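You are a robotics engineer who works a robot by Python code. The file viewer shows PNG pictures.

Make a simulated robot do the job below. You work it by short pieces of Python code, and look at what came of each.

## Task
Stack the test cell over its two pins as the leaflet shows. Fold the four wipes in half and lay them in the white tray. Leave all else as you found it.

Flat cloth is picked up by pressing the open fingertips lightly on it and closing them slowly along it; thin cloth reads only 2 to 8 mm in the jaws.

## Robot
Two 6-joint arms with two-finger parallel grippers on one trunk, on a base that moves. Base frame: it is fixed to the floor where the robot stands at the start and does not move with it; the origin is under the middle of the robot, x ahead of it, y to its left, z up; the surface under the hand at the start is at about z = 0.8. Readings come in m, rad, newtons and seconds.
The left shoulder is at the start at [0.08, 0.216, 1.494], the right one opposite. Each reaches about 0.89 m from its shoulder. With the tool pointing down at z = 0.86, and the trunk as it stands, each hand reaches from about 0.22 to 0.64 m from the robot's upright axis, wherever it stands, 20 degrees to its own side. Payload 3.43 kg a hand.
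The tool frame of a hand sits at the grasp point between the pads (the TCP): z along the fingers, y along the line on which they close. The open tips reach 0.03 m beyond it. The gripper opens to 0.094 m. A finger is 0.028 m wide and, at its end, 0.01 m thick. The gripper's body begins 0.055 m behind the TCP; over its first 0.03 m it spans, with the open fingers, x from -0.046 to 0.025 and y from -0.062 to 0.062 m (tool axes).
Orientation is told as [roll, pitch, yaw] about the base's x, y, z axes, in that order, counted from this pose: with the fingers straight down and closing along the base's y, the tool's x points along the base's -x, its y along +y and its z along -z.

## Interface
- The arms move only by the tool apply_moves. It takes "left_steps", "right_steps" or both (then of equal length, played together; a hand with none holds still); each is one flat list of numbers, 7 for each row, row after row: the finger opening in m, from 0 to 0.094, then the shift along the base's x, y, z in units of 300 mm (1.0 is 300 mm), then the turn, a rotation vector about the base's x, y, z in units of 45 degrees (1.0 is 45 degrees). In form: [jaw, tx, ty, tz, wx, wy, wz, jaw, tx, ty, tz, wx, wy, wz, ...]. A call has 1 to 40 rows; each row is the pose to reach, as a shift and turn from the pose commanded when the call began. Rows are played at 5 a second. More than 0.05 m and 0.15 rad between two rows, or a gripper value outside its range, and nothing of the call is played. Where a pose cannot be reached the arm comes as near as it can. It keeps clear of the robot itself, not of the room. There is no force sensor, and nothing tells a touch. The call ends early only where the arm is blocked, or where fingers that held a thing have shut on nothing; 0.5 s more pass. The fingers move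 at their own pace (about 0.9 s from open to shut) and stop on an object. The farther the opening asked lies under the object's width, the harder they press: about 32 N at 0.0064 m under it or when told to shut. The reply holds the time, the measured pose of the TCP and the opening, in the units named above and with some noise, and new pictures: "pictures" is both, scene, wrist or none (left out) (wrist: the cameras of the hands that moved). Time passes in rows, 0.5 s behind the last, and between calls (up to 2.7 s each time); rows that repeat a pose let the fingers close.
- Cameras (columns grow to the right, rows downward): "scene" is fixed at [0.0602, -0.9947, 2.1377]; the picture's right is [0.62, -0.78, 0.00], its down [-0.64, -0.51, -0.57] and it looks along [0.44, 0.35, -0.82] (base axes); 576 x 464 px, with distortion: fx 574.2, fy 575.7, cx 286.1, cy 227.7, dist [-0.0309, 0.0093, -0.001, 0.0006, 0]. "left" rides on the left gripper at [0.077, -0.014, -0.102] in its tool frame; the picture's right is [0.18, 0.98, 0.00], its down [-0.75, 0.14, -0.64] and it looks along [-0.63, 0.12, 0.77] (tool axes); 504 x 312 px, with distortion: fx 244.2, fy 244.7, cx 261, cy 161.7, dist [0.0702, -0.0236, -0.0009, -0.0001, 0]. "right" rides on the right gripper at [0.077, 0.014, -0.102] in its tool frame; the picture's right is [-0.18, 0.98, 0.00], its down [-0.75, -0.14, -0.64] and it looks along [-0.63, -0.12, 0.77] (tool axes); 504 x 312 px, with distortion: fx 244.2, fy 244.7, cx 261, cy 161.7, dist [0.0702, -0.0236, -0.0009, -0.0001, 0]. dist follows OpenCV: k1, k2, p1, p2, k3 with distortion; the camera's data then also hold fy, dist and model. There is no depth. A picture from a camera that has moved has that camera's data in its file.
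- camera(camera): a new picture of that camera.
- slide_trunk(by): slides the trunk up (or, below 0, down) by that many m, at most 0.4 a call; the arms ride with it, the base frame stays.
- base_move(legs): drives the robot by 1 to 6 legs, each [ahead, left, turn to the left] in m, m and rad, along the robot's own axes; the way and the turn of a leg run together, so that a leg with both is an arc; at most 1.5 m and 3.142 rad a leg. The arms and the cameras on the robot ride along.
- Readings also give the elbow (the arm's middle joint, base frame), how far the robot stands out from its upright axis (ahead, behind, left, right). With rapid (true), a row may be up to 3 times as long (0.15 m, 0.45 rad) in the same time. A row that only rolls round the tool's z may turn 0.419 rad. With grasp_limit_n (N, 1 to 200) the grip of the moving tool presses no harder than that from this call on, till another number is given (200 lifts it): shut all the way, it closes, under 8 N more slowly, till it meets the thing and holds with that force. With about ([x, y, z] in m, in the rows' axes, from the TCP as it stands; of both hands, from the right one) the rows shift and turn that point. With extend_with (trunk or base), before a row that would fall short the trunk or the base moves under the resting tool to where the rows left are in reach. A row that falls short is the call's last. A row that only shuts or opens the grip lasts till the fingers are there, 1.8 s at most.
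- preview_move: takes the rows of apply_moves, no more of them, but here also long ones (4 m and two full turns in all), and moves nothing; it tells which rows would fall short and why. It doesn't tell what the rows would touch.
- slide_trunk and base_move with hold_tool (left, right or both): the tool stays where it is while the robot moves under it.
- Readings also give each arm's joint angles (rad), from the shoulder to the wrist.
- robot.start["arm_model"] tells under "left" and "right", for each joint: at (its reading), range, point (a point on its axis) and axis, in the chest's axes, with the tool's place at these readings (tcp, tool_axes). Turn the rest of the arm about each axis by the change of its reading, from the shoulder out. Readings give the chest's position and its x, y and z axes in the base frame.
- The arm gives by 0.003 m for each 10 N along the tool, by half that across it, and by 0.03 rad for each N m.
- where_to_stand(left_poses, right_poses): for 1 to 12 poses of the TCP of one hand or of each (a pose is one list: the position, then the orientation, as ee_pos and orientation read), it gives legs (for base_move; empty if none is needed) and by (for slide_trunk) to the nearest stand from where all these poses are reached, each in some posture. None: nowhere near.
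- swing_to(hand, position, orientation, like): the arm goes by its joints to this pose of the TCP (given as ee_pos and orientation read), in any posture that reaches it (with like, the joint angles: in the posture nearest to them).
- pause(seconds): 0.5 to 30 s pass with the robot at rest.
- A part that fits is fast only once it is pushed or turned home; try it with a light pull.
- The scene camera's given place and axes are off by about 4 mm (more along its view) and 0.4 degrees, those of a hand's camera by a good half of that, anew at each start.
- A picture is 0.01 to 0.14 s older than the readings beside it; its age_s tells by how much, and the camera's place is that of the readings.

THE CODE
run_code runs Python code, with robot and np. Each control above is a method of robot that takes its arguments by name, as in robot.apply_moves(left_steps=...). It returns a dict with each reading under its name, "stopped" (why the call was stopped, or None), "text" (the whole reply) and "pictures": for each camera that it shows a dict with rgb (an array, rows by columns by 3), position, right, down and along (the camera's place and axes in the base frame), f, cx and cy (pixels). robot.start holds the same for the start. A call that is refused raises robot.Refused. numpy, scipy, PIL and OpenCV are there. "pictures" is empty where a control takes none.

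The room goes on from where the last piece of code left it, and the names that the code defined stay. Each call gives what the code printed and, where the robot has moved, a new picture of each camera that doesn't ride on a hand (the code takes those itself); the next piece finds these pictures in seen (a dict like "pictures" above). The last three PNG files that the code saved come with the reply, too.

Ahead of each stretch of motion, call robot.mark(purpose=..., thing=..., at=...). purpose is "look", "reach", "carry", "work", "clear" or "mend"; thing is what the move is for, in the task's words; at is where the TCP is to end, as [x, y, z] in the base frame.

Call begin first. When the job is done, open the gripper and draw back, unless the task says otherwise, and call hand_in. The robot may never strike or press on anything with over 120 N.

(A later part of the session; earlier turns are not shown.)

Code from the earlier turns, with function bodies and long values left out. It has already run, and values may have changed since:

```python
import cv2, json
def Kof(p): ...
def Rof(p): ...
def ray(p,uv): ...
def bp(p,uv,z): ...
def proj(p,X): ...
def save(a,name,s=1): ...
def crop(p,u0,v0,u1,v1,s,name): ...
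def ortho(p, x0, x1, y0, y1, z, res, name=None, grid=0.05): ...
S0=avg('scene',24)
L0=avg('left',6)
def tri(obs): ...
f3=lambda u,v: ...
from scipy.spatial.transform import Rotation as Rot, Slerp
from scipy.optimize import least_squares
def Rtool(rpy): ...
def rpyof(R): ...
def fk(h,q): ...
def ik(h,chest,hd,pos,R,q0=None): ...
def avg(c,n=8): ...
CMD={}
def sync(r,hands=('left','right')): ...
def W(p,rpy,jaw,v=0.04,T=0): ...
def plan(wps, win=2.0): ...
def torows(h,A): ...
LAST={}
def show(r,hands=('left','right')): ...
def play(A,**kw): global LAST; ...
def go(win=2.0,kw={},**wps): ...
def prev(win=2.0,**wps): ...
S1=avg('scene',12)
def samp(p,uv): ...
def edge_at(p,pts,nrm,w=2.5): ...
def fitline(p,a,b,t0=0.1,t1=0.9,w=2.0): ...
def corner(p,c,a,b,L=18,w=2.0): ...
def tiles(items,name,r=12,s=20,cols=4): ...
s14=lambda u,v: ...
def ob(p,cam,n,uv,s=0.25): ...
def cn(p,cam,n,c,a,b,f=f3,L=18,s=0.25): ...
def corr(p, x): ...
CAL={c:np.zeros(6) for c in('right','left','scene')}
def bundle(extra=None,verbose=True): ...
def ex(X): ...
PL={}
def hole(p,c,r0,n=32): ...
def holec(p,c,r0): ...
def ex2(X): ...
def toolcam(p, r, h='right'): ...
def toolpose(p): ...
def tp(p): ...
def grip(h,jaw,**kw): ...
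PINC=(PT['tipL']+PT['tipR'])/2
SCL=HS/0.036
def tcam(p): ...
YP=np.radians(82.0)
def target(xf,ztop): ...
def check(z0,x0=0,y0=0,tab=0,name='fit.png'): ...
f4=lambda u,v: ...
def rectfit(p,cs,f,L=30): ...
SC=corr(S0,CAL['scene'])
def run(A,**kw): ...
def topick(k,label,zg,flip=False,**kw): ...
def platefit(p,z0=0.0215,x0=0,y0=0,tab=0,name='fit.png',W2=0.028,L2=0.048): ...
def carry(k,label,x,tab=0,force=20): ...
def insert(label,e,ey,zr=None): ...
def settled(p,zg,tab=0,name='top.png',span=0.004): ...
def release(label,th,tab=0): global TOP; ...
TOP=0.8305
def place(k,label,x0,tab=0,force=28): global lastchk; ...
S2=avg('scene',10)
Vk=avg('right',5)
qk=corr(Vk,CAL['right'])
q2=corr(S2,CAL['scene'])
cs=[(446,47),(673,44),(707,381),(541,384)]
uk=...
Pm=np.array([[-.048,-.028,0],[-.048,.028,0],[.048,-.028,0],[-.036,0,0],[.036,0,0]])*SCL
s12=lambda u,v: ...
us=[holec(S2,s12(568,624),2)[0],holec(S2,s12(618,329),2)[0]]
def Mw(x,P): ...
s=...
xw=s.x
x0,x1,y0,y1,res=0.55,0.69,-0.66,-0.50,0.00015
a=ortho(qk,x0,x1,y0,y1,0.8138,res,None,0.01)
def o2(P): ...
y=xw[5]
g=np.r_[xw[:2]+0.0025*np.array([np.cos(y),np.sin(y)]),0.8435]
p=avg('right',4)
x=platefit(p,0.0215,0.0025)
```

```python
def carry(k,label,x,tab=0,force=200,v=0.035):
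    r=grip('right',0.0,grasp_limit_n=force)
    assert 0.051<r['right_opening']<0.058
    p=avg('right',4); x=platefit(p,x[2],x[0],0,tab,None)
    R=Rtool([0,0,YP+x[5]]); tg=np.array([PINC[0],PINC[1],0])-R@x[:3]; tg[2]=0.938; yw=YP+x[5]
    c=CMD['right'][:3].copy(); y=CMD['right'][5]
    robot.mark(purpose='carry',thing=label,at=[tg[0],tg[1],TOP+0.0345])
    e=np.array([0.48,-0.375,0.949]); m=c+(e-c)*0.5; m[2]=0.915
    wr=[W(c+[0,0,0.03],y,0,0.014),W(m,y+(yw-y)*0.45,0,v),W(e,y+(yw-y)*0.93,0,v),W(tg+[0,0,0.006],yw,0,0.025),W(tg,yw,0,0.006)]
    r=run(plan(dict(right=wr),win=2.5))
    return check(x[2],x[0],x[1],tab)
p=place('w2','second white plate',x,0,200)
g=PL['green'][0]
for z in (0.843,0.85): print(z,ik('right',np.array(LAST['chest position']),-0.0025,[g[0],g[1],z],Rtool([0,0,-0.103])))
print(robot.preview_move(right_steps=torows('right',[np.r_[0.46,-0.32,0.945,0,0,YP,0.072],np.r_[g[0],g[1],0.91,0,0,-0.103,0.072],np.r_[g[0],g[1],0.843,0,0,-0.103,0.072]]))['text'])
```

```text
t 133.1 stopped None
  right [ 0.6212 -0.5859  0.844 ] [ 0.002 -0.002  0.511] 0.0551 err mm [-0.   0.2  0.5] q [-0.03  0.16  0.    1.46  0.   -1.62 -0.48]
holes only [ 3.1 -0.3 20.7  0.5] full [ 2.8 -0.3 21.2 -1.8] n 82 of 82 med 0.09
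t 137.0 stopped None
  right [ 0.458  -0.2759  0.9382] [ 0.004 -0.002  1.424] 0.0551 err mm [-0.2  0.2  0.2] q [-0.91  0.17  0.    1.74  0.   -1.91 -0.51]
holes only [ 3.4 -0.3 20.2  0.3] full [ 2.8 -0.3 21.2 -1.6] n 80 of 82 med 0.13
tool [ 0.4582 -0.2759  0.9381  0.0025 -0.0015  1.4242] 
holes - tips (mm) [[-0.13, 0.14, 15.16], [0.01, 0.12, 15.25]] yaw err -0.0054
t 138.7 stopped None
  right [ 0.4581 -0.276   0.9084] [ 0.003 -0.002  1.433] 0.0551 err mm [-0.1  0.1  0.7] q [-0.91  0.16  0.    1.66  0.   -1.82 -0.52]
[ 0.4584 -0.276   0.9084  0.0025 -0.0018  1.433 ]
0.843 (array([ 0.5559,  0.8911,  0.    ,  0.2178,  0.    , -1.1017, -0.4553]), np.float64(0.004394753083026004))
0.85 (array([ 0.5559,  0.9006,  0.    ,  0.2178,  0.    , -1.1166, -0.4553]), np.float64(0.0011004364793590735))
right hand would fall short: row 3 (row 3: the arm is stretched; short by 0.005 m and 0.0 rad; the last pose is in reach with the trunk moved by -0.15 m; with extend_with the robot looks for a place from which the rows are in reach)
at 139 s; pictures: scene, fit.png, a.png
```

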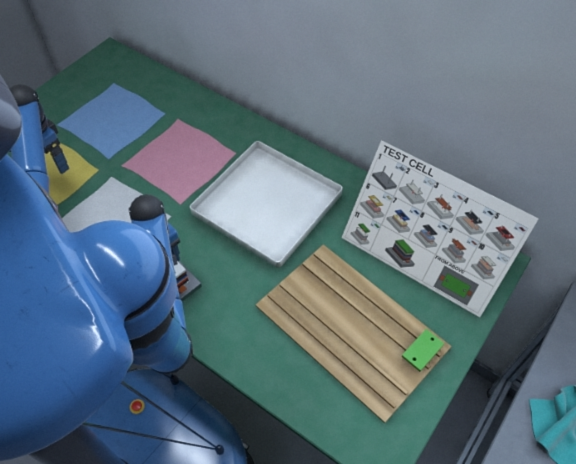

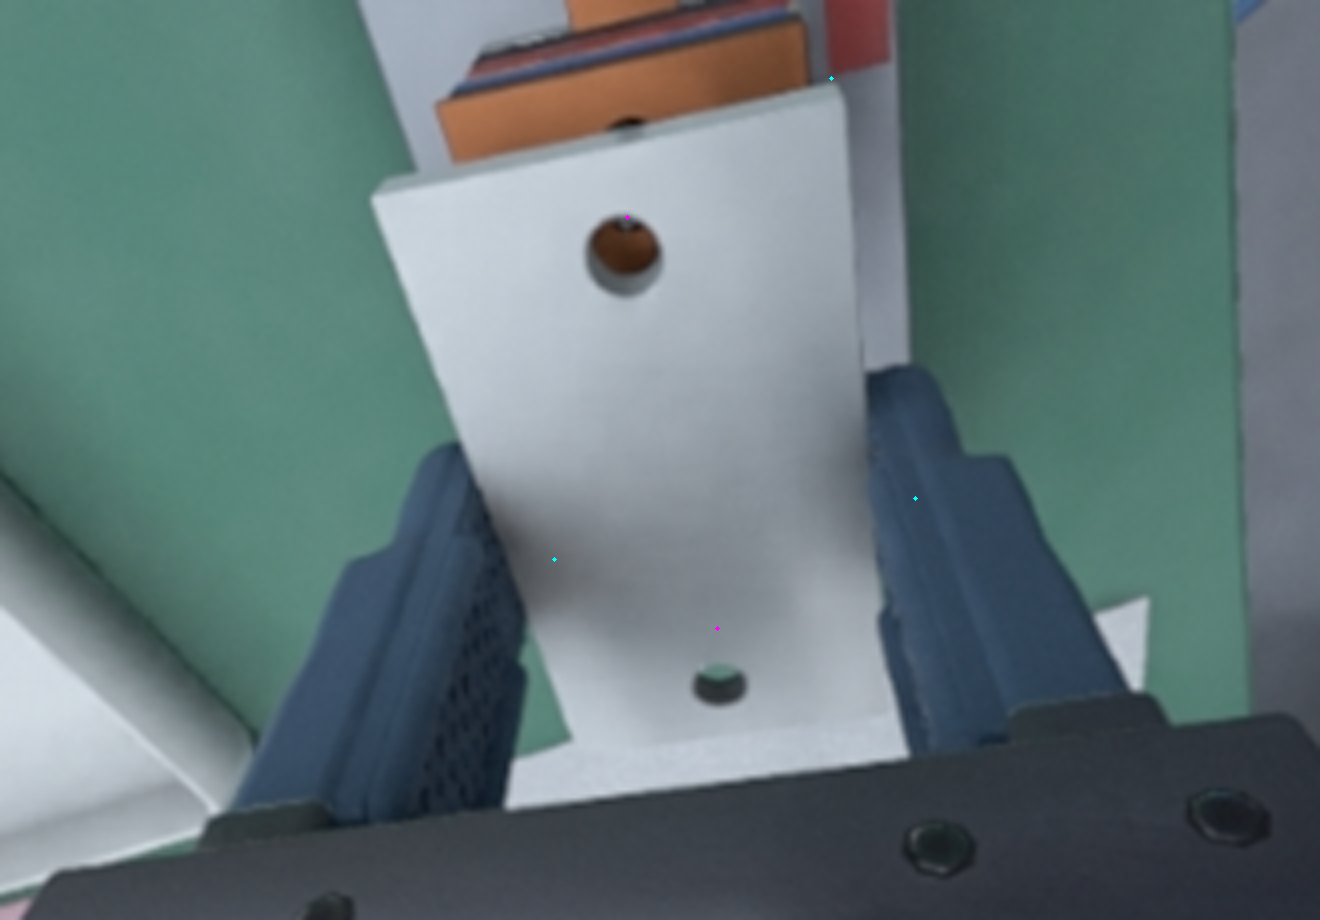

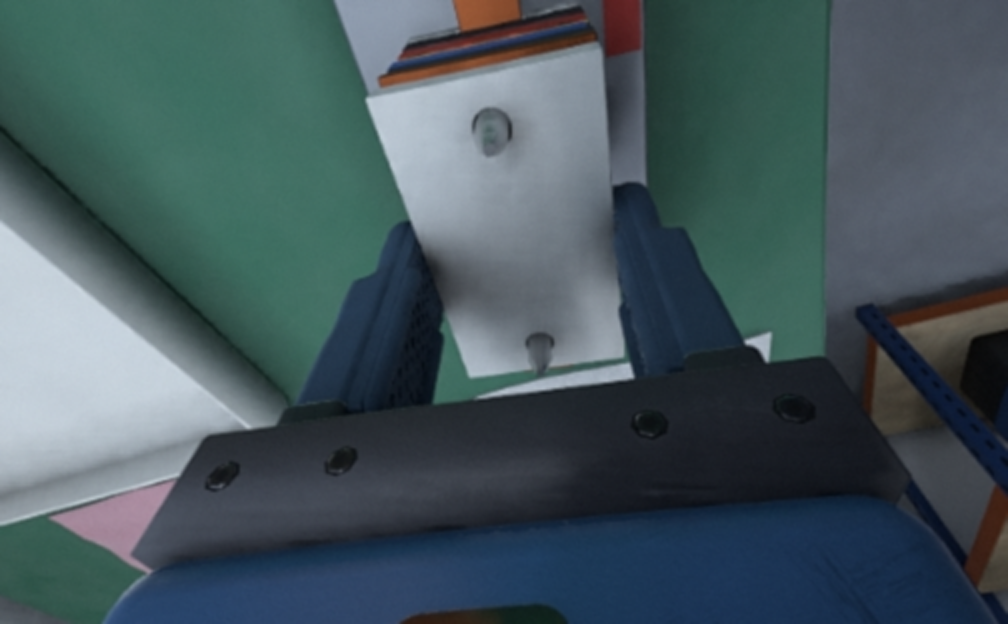

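```python
p=release('second white plate',0.008)
c,_=PL['green']; y=-0.103; g=np.array([c[0],c[1],0.843]); p0=CMD['right'][:3].copy(); y0=CMD['right'][5]
robot.mark(purpose='reach',thing='green plate',at=g.tolist())
wr=[W([p0[0],p0[1],0.93],y0,0.072,0.02),W([p0[0]+0.005,p0[1]-0.035,0.945],y0,0.072,0.03),W(g+[-0.01,0.015,0.065],y,0.072,0.045),W(g+[0,0,0.04],y,0.072,0.015)]
r=run(plan(dict(right=wr)))
p=avg('right',4); x=platefit(p,0.883-0.8268)
```

```text
t 139.5 stopped None
  right [ 0.4583 -0.2757  0.9081] [ 0.003 -0.002  1.433] 0.0723 err mm [0.1 0.4 0.4] q [-0.91  0.16  0.    1.66  0.   -1.82 -0.52]
settled [ 0.4585 -0.2785  0.8817  1.4347 -0.0008 -0.0006] inliers 47 of 54 expected 0.8811573133466941
t 144.0 stopped None
  right [ 0.697  -0.9078  0.8831] [-0.002  0.    -0.103] 0.0723 err mm [-0.6 -0.3  0.1] q [ 0.56  0.73  0.    0.68 -0.   -1.4  -0.46]
holes only [-1.1  1.1 56.1  2.9] full [-1.5  0.9 56.9  3.3] n 82 of 82 med 0.16
at 144 s; pictures: scene, top.png, fit.png
```

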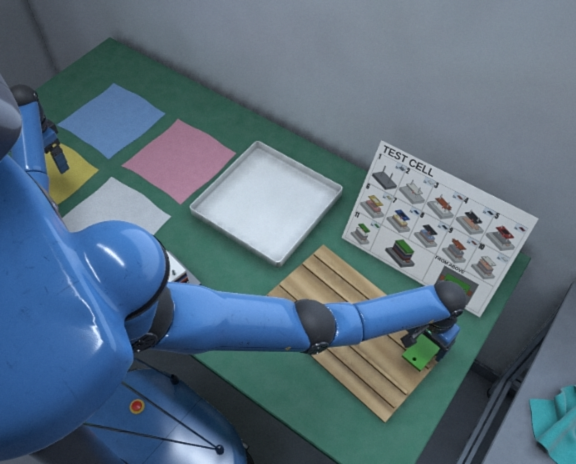

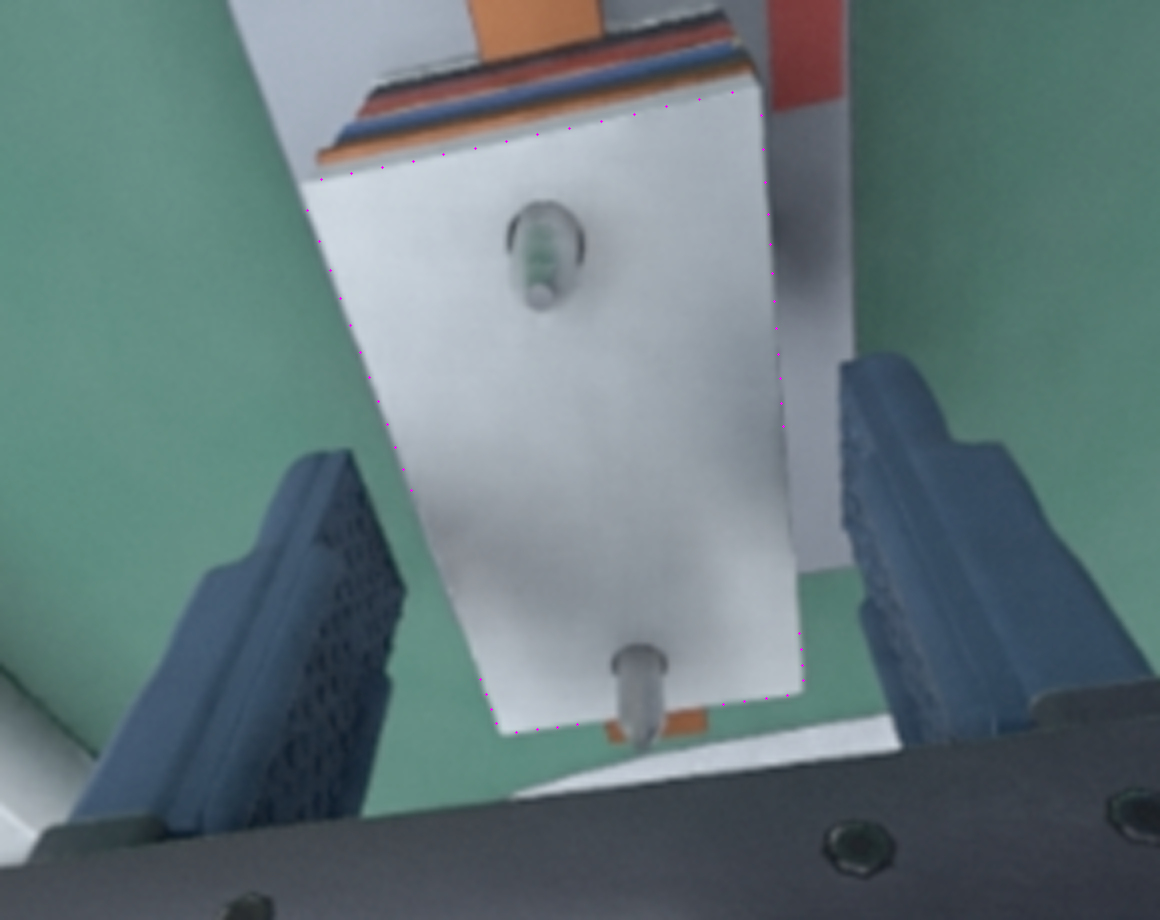

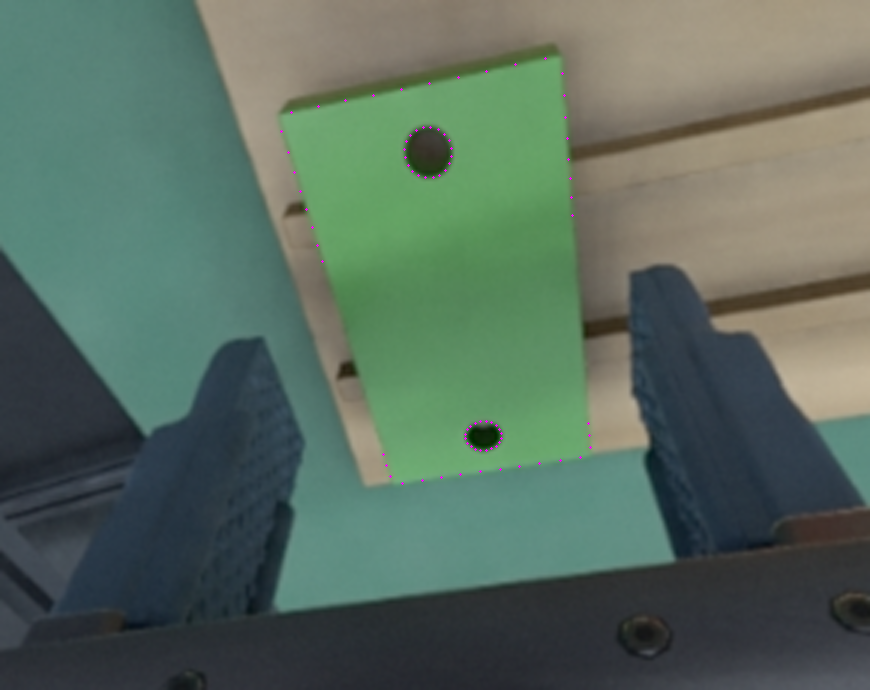

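```python
T=tcam(p)
# rails in the tool frame (top at z 0.8138), from a profile at the left finger
zt=tp(p)[2]-0.8138
xs=np.arange(-0.04,0.04,0.0005); prof=samp(p,proj(T,np.c_[xs,np.full(len(xs),0.0345),np.full(len(xs),zt)])).mean(1)
print(np.c_[xs*1000,prof].round(0)[::2].T)
```

```text
[[-40. -39. -38. -37. -36. -35. -34. -33. -32. -31. -30. -29. -28. -27. -26. -25. -24. -23. -22. -21. -20. -19. -18. -17. -16. -15. -14. -13. -12.
  -11. -10.  -9.  -8.  -7.  -6.  -5.  -4.  -3.  -2.  -1.   0.   1.   2.   3.   4.   5.   6.   7.   8.   9.  10.  11.  12.  13.  14.  15.  16.  17.
   18.  19.  20.  21.  22.  23.  24.  25.  26.  27.  28.  29.  30.  31.  32.  33.  34.  35.  36.  37.  38.  39.]
 [121. 119. 117. 113. 110. 106. 100.  95.  93.  91.  88.  83.  79.  81.  82.  81.  80.  78.  76.  58.  29.  23.  25.  24.  34.  52.  56.  59.  63.
   67.  70.  70.  69.  71.  72.  73.  73.  72.  73.  74.  73.  71.  71.  72.  72.  74.  74.  75.  75.  76.  76.  76.  75.  78.  81.  83.  81.  86.
   88.  89.  91.  94.  93.  83.  48.  44.  51.  66.  68.  71.  76.  83.  89.  90.  94.  96.  97. 100. 100. 102.]]
at 144 s; pictures: none, as the robot has not moved
```

```python
def trunk(by,hold=None):
    global LAST
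    z0=LAST['chest position'][2]
    r=robot.slide_trunk(by=by) if hold is None else robot.slide_trunk(by=by,hold_tool=hold)
    for h in CMD:
        if hold not in(h,'both'): CMD[h][2]+=by
    LAST=r; show(r); print(r['chest position'],r.get('cut short')); return r
r=trunk(-0.032)
g2=np.array([CMD['right'][0]+0.002,CMD['right'][1]+0.0005,0.8435])
r=run(plan(dict(right=[W([g2[0],g2[1],0.849],-0.103,0.072,0.005),W(g2,-0.103,0.072,0.006)]),win=1.0))
r=grip('right',0.0)
p=avg('right',4); x=platefit(p,0.017); print(tp(p))
```

```text
t 145.1 stopped None
  left [0.4867 0.195  0.9191] [0.    0.    0.002] 0.0941 err mm [0. 0. 1.] q [ 0.92  0.31  0.    1.58  0.   -1.9  -0.92]
  right [ 0.6966 -0.9072  0.8513] [-0.004  0.    -0.101] 0.0723 err mm [-1.   0.3  0.3] q [ 0.56  0.73  0.    0.68 -0.   -1.4  -0.46]
[0.1281, -0.3859, 1.3915] None
t 145.9 stopped None
  right [ 0.6993 -0.9067  0.8445] [-0.002  0.    -0.101] 0.0723 err mm [-0.3  0.3  1. ] q [ 0.56  0.75  0.    0.61 -0.   -1.36 -0.45]
t 147.3 stopped None
  right [ 0.6995 -0.9068  0.8437] [-0.004  0.002 -0.101] 0.0554 err mm [-0.1  0.2  0.2] q [ 0.56  0.76  0.    0.6  -0.   -1.35 -0.45]
holes only [ 1.1 -0.4 17.2  4.2] full [ 0.9 -0.4 17.4  3.8] n 81 of 82 med 0.15
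[ 0.6995 -0.9064  0.8437 -0.0014  0.0007 -0.1011]
at 147 s; pictures: scene, fit.png
```

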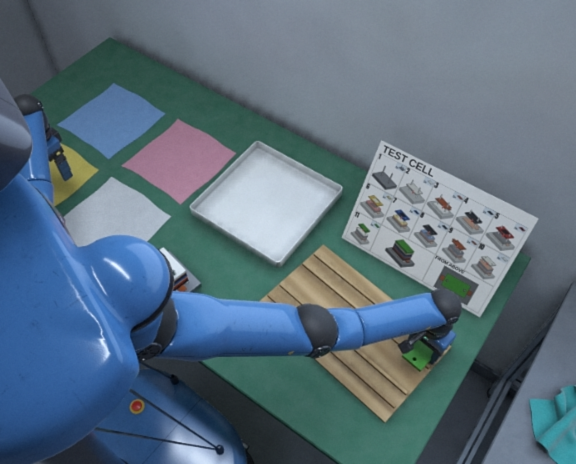

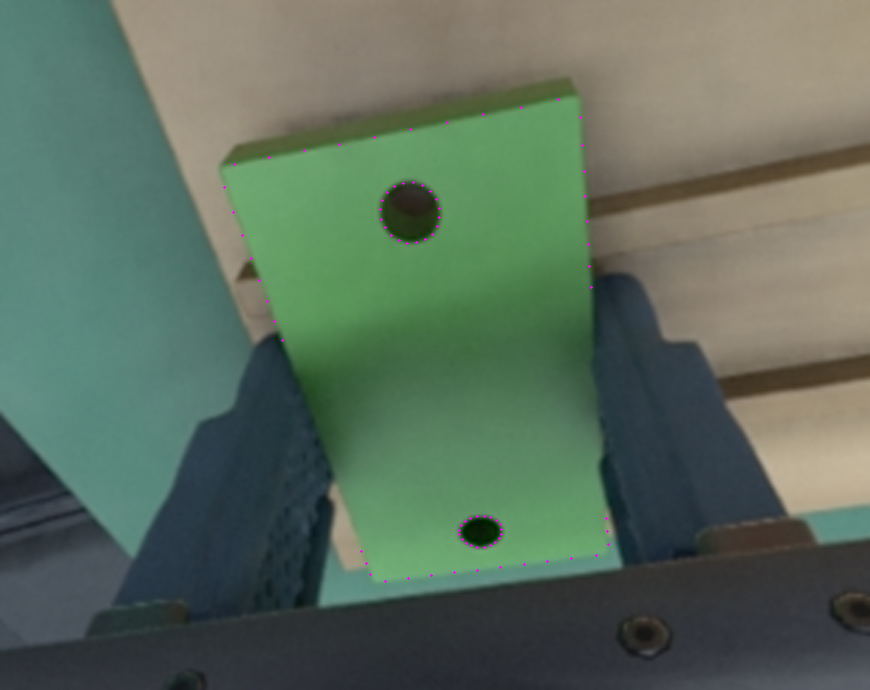

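```python
R=Rtool([0,0,YP+x[5]]); tg=np.array([PINC[0],PINC[1],0])-R@x[:3]; tg[2]=0.938; yw=YP+x[5]
robot.mark(purpose='carry',thing='green plate',at=[tg[0],tg[1],TOP+0.0345])
r=trunk(0.032)
c=CMD['right'][:3].copy(); y=CMD['right'][5]
e=np.array([0.48,-0.375,0.949]); m=c+(e-c)*0.5; m[2]=0.915
wr=[W(m,y+(yw-y)*0.45,0,0.038),W(e,y+(yw-y)*0.93,0,0.038),W(tg+[0,0,0.006],yw,0,0.025),W(tg,yw,0,0.006)]
r=run(plan(dict(right=wr),win=2.5))
p,x2,e,ey=check(x[2],x[0],x[1])
assert np.linalg.norm(e[:2])<0.001 and abs(ey)<0.008 and abs(x[2]-x2[2])<0.0015, 'check the hold'
c=CMD['right'][:3].copy(); c[:2]-=0.8*e[:2]
r=go(right=[W([c[0],c[1],0.933],yw,0,0.005),W([c[0],c[1],TOP+0.0345],yw,0,0.006)],win=1.5)
p=avg('right',4); save(p['rgb'],'a.png',2)
```

```text
t 148.4 stopped None
  left [0.4869 0.1947 0.95  ] [0.    0.002 0.002] 0.0941 err mm [ 0.2 -0.3 -0.1] q [ 0.92  0.31  0.    1.58  0.   -1.89 -0.92]
  right [ 0.6991 -0.9066  0.8751] [-0.002  0.002 -0.101] 0.0554 err mm [-0.5  0.4 -0.4] q [ 0.56  0.75  0.    0.61 -0.   -1.36 -0.45]
[0.1294, -0.3862, 1.4236] None
t 153.3 stopped None
  right [ 0.4567 -0.2771  0.9388] [-0.005  0.     1.435] 0.0554 err mm [-1.2  0.9  0.8] q [-0.92  0.16  0.    1.75 -0.   -1.91 -0.52]
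holes only [ 1.  -0.4 17.4  3.2] full [ 0.9 -0.3 17.4  3.6] n 82 of 82 med 0.16
tool [ 0.457  -0.277   0.9389 -0.0062  0.      1.4352] 
holes - tips (mm) [[-0.75, 0.85, 19.82], [-1.03, 0.89, 19.81]] yaw err 0.0004
Traceback (most recent call last):
  File "code47", line 10, in <module>
    assert np.linalg.norm(e[:2])<0.001 and abs(ey)<0.008 and abs(x[2]-x2[2])<0.0015, 'check the hold'
           ^^^^^^^^^^^^^^^^^^^^^^^^^^^^^^^^^^^^^^^^^^^^^^^^^^^^^^^^^^^^^^^^^^^^^^^^
AssertionError: check the hold
at 153 s; pictures: scene, fit.png
```

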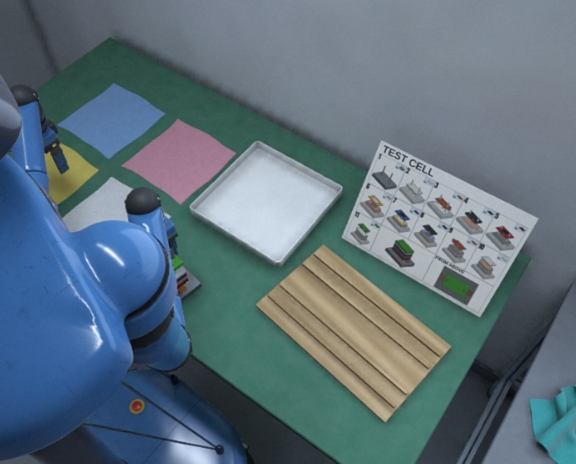

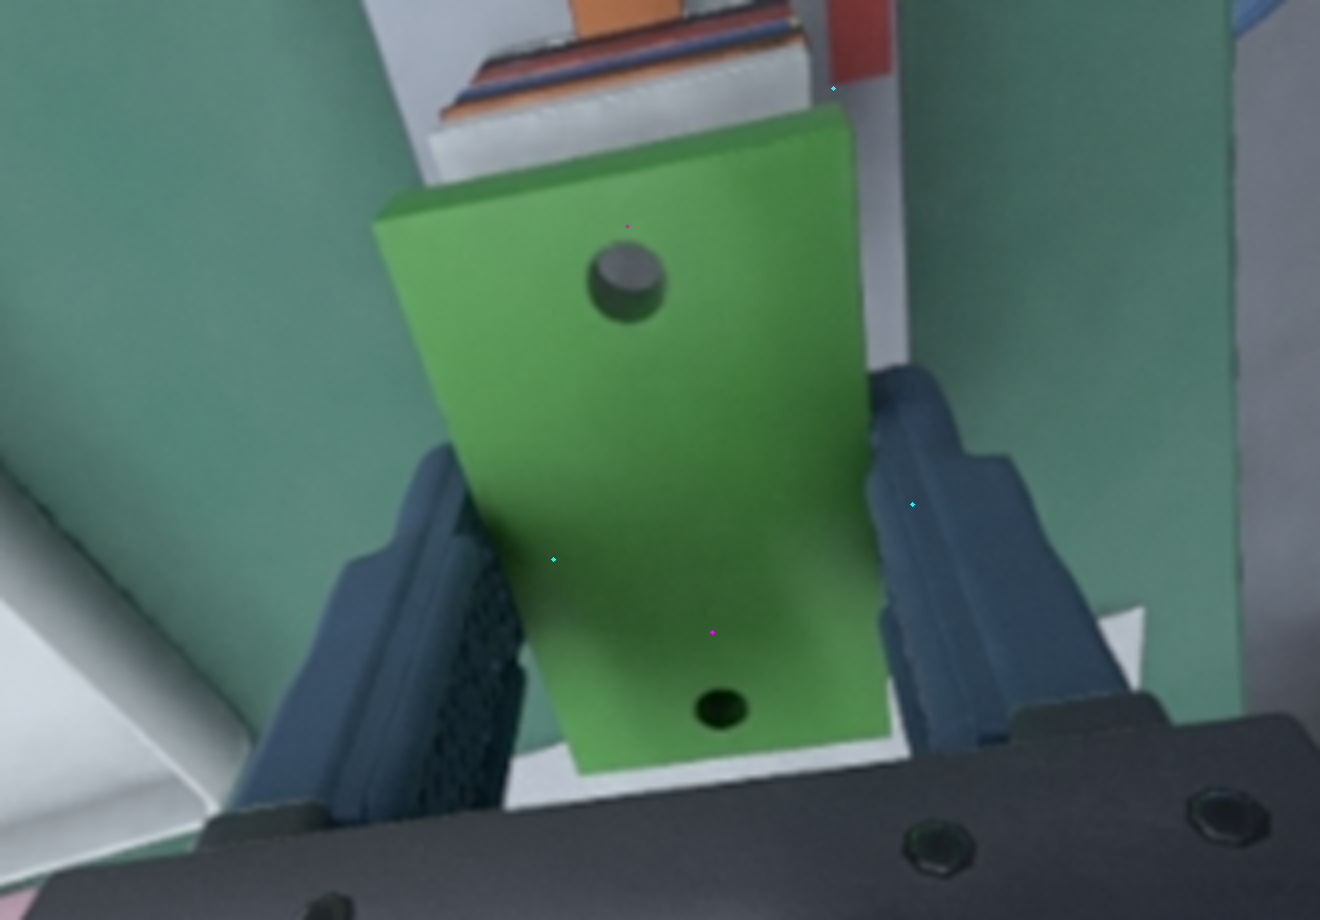

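```python
c=CMD['right'][:3].copy(); c[:2]-=0.9*e[:2]
r=go(right=[W([c[0],c[1],0.933],yw,0,0.004),W([c[0],c[1],TOP+0.0335],yw,0,0.006)],win=1.5)
p=avg('right',4); save(p['rgb'],'a.png',2); x3=platefit(p,x2[2],x2[0],x2[1]); print(tp(p))
```

```text
t 154.7 stopped None
  right [ 0.4577 -0.2789  0.9152] [-0.005  0.     1.435] 0.0554 err mm [-1.  -0.2  0. ] q [-0.91  0.15  0.    1.69 -0.   -1.84 -0.52]
holes only [ 0.9 -0.4 17.8  3.7] full [ 0.9 -0.3 17.4  2.8] n 79 of 82 med 0.14
[ 0.458  -0.2788  0.9153 -0.0059  0.0005  1.4345]
at 155 s; pictures: scene, a.png, fit.png
```

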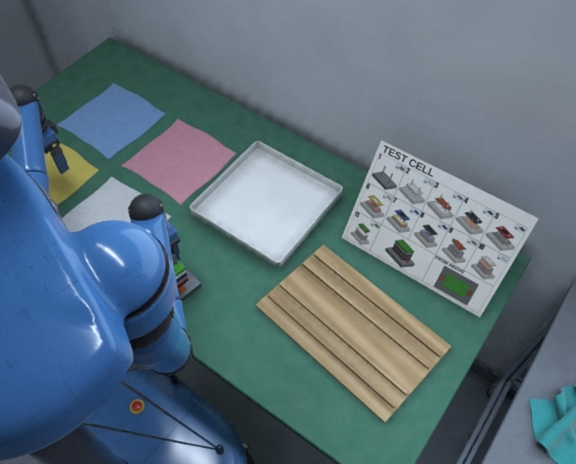

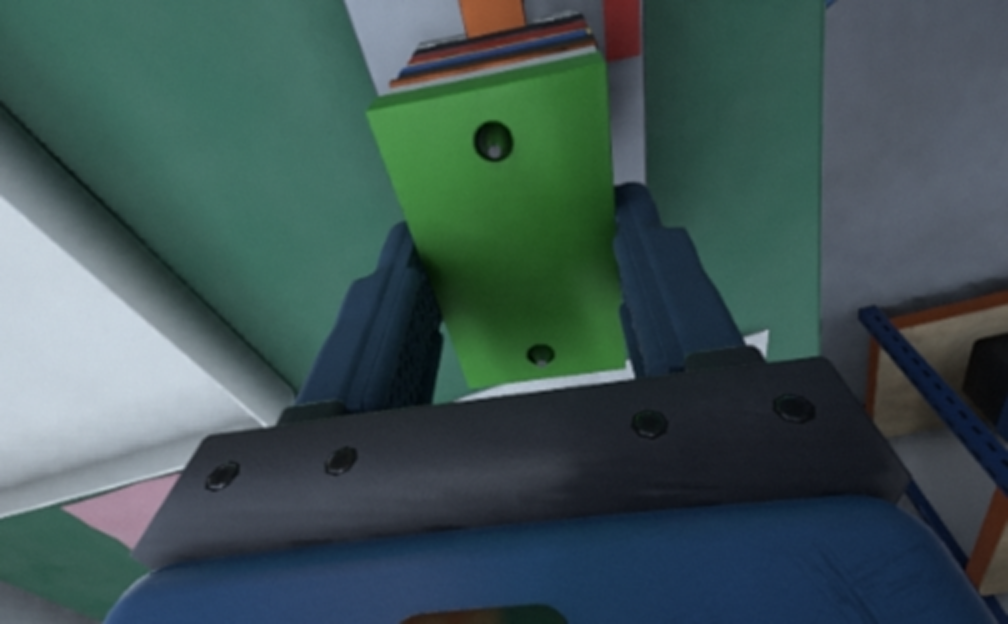

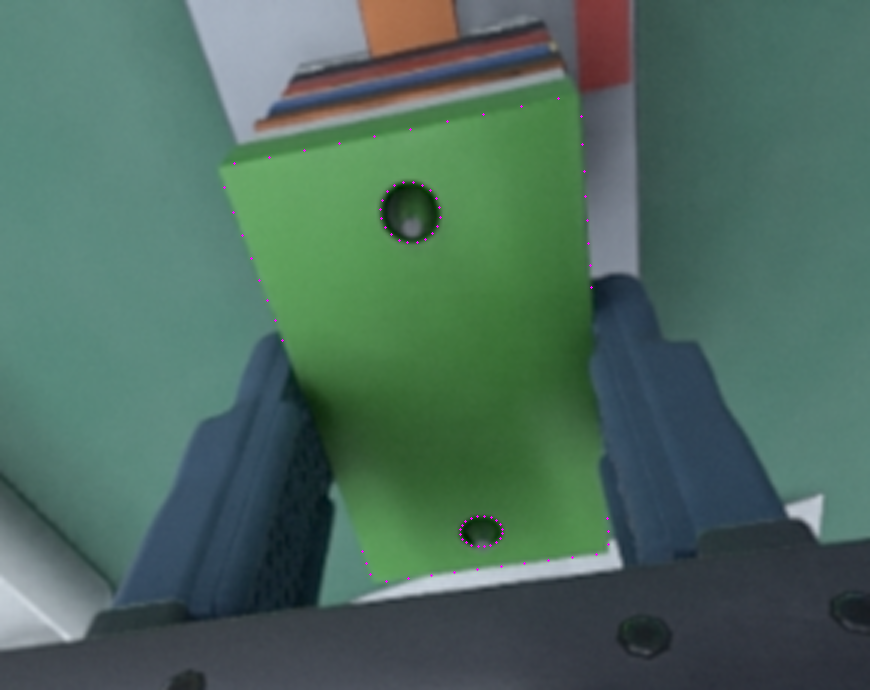

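```python
p=release('green plate',0.012)
SC1=corr(S1,CAL['scene'])
ortho(SC1,0.28,1.05,-0.55,0.50,0.801,0.0007,'o.png',0.05)
ortho(corr(S0,CAL['scene']),0.28,1.05,-0.55,0.50,0.801,0.0007,'o0.png',0.05)
```

```text
t 155.5 stopped None
  right [ 0.4579 -0.2787  0.9161] [-0.005  0.     1.435] 0.0723 err mm [-0.8  0.   0.9] q [-0.91  0.15  0.    1.69 -0.   -1.84 -0.52]
settled [ 0.4584 -0.2798  0.8933  1.4336  0.0116 -0.0072] inliers 45 of 54 expected 0.8936738666804046
at 156 s; pictures: scene, top.png, o.png, o0.png
```

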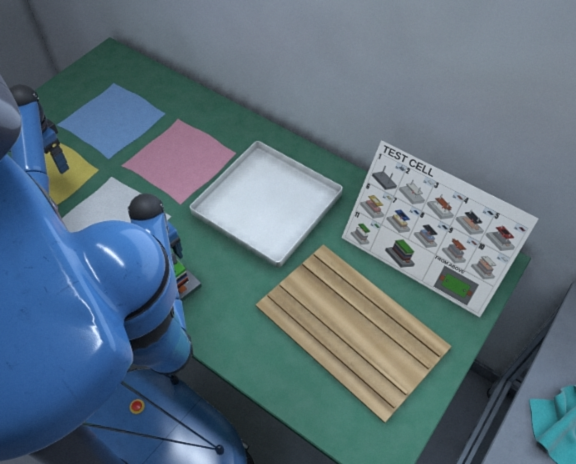

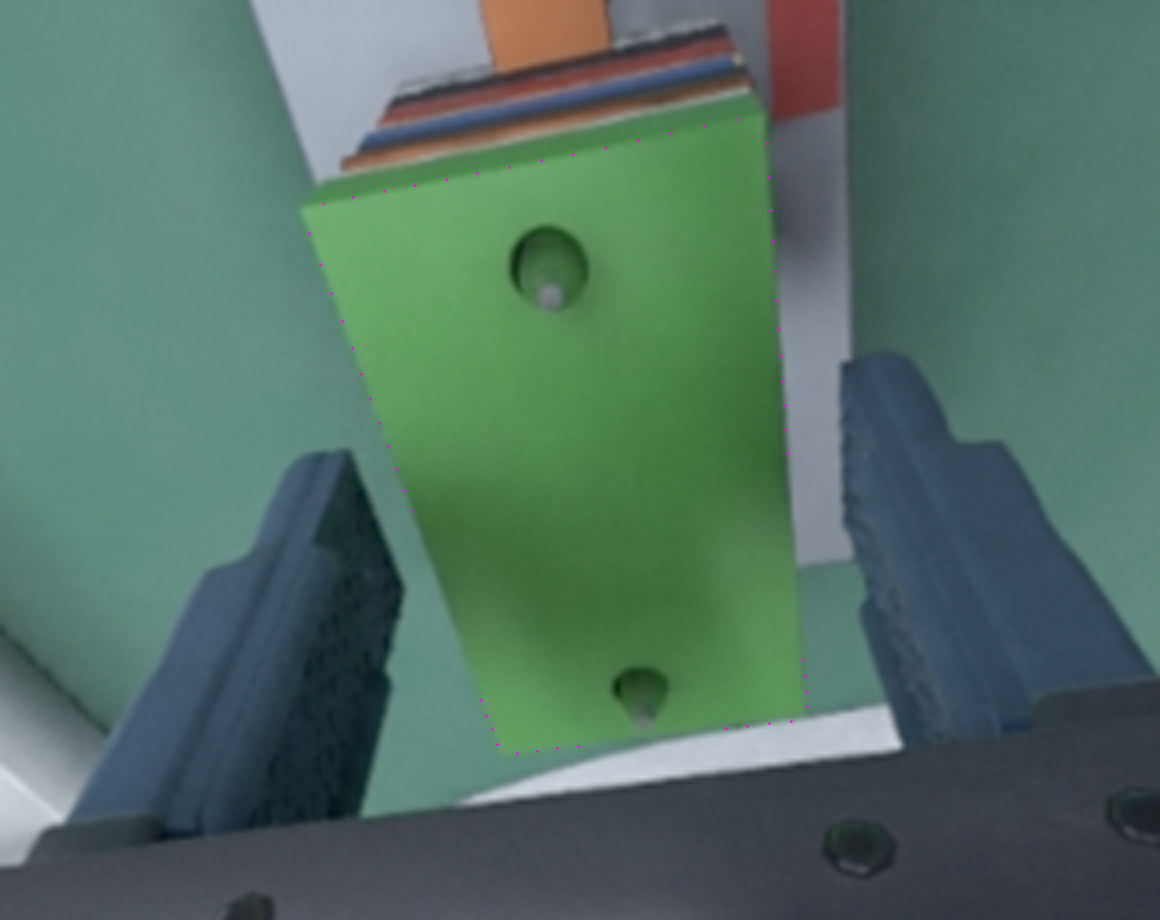

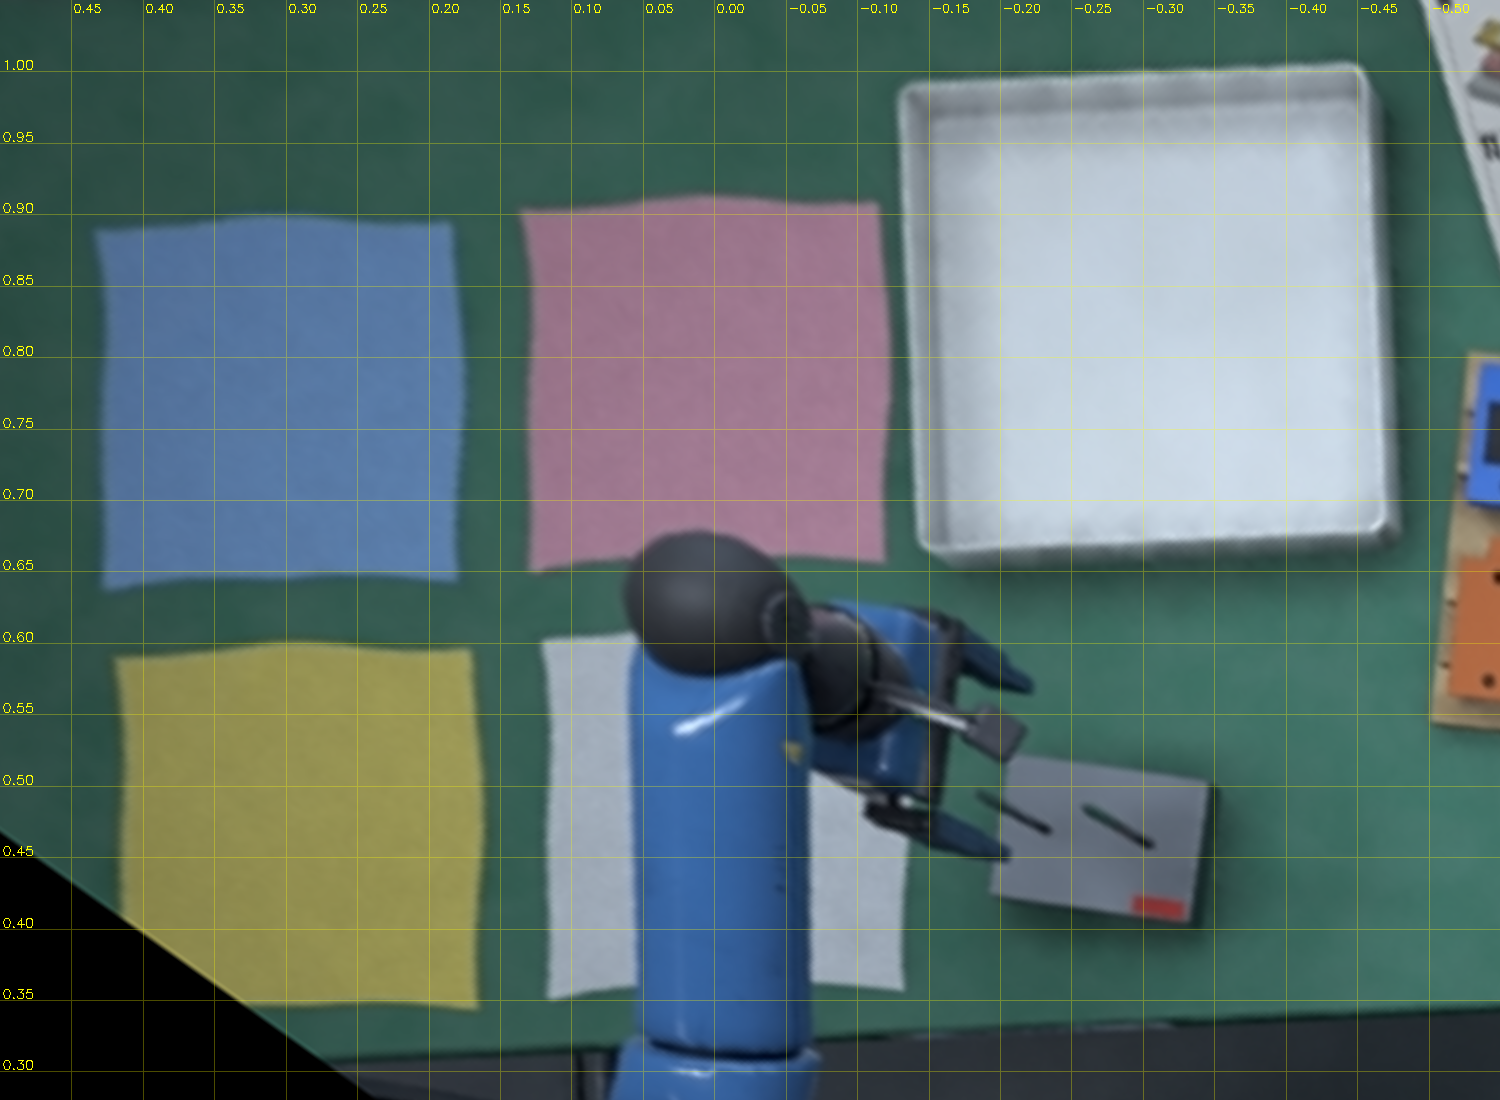

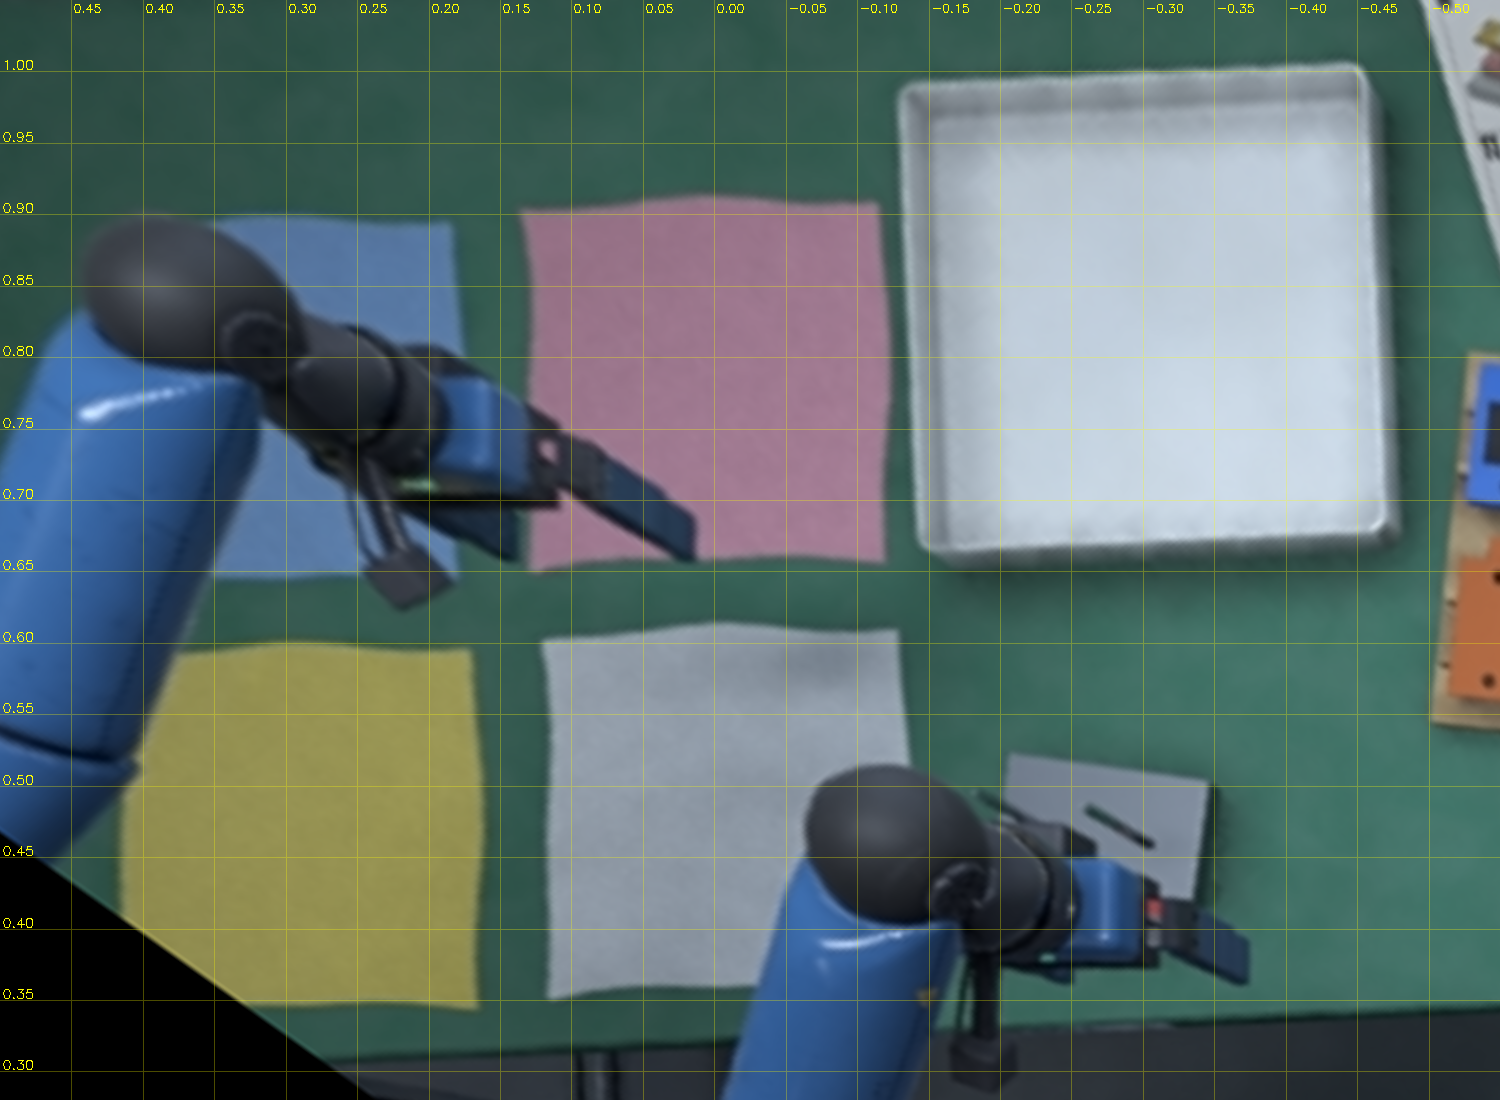

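```python
o2w=lambda u,v:np.array([1.05-v*0.0007,0.50-u*0.0007])
WC={'white':[(898,629),(541,640),(547,999),(905,990)],'pink':[(879,203),(519,210),(528,573),(886,563)],'yellow':[(471,650),(114,659),(121,1016),(479,1009)],'blue':[(452,222),(94,230),(103,590),(458,582)]}
WP={}
for k,v in WC.items():
    C=np.array([o2w(*u) for u in v]); d=(C[1]-C[0])+(C[2]-C[3]); d2=(C[0]-C[3])+(C[1]-C[2])
    psi=(np.arctan2(d[1],d[0])-np.pi/2+np.arctan2(d2[1],d2[0]))/2
    WP[k]=(C.mean(0),psi); print(k,C.mean(0),psi,np.linalg.norm(d)/2,np.linalg.norm(d2)/2)
qL=corr(L0,CAL['left'])
print('rim corner NL',tri([(SC,f3(572,624)),(qL,f3(580,280))]))
print('rim corner (right cam)',tri([(SC,f3(833,787)),(corr(Vk,CAL['right']),f3(960,520))]))
ortho(SC1,0.6,1.03,-0.53,-0.1,0.835,0.0005,'o.png',0.02)
crop(S1,180,130,355,275,8,'s.png')
```

```text
white [ 0.4799 -0.0059] 0.023009164926750453 0.25034788295489935 0.2520410730416771
pink [0.7789 0.0079] 0.022899429796345842 0.2513704288495367 0.2531119564540561
yellow [0.4666 0.2926] 0.02166027241958908 0.2503126495005796 0.25065498698410127
blue [0.7658 0.3063] 0.02163347355105244 0.2496128251913351 0.25205468156731387
rim corner NL (array([ 0.656 , -0.1669,  0.8257]), [array([ 0.19, -0.27]), array([ 0.03, -0.64])])
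rim corner (right cam) (array([ 0.6061, -0.5078,  0.927 ]), [array([-6.46,  2.72]), array([-24.59,  13.67])])
at 156 s; pictures: o.png, s.png
```

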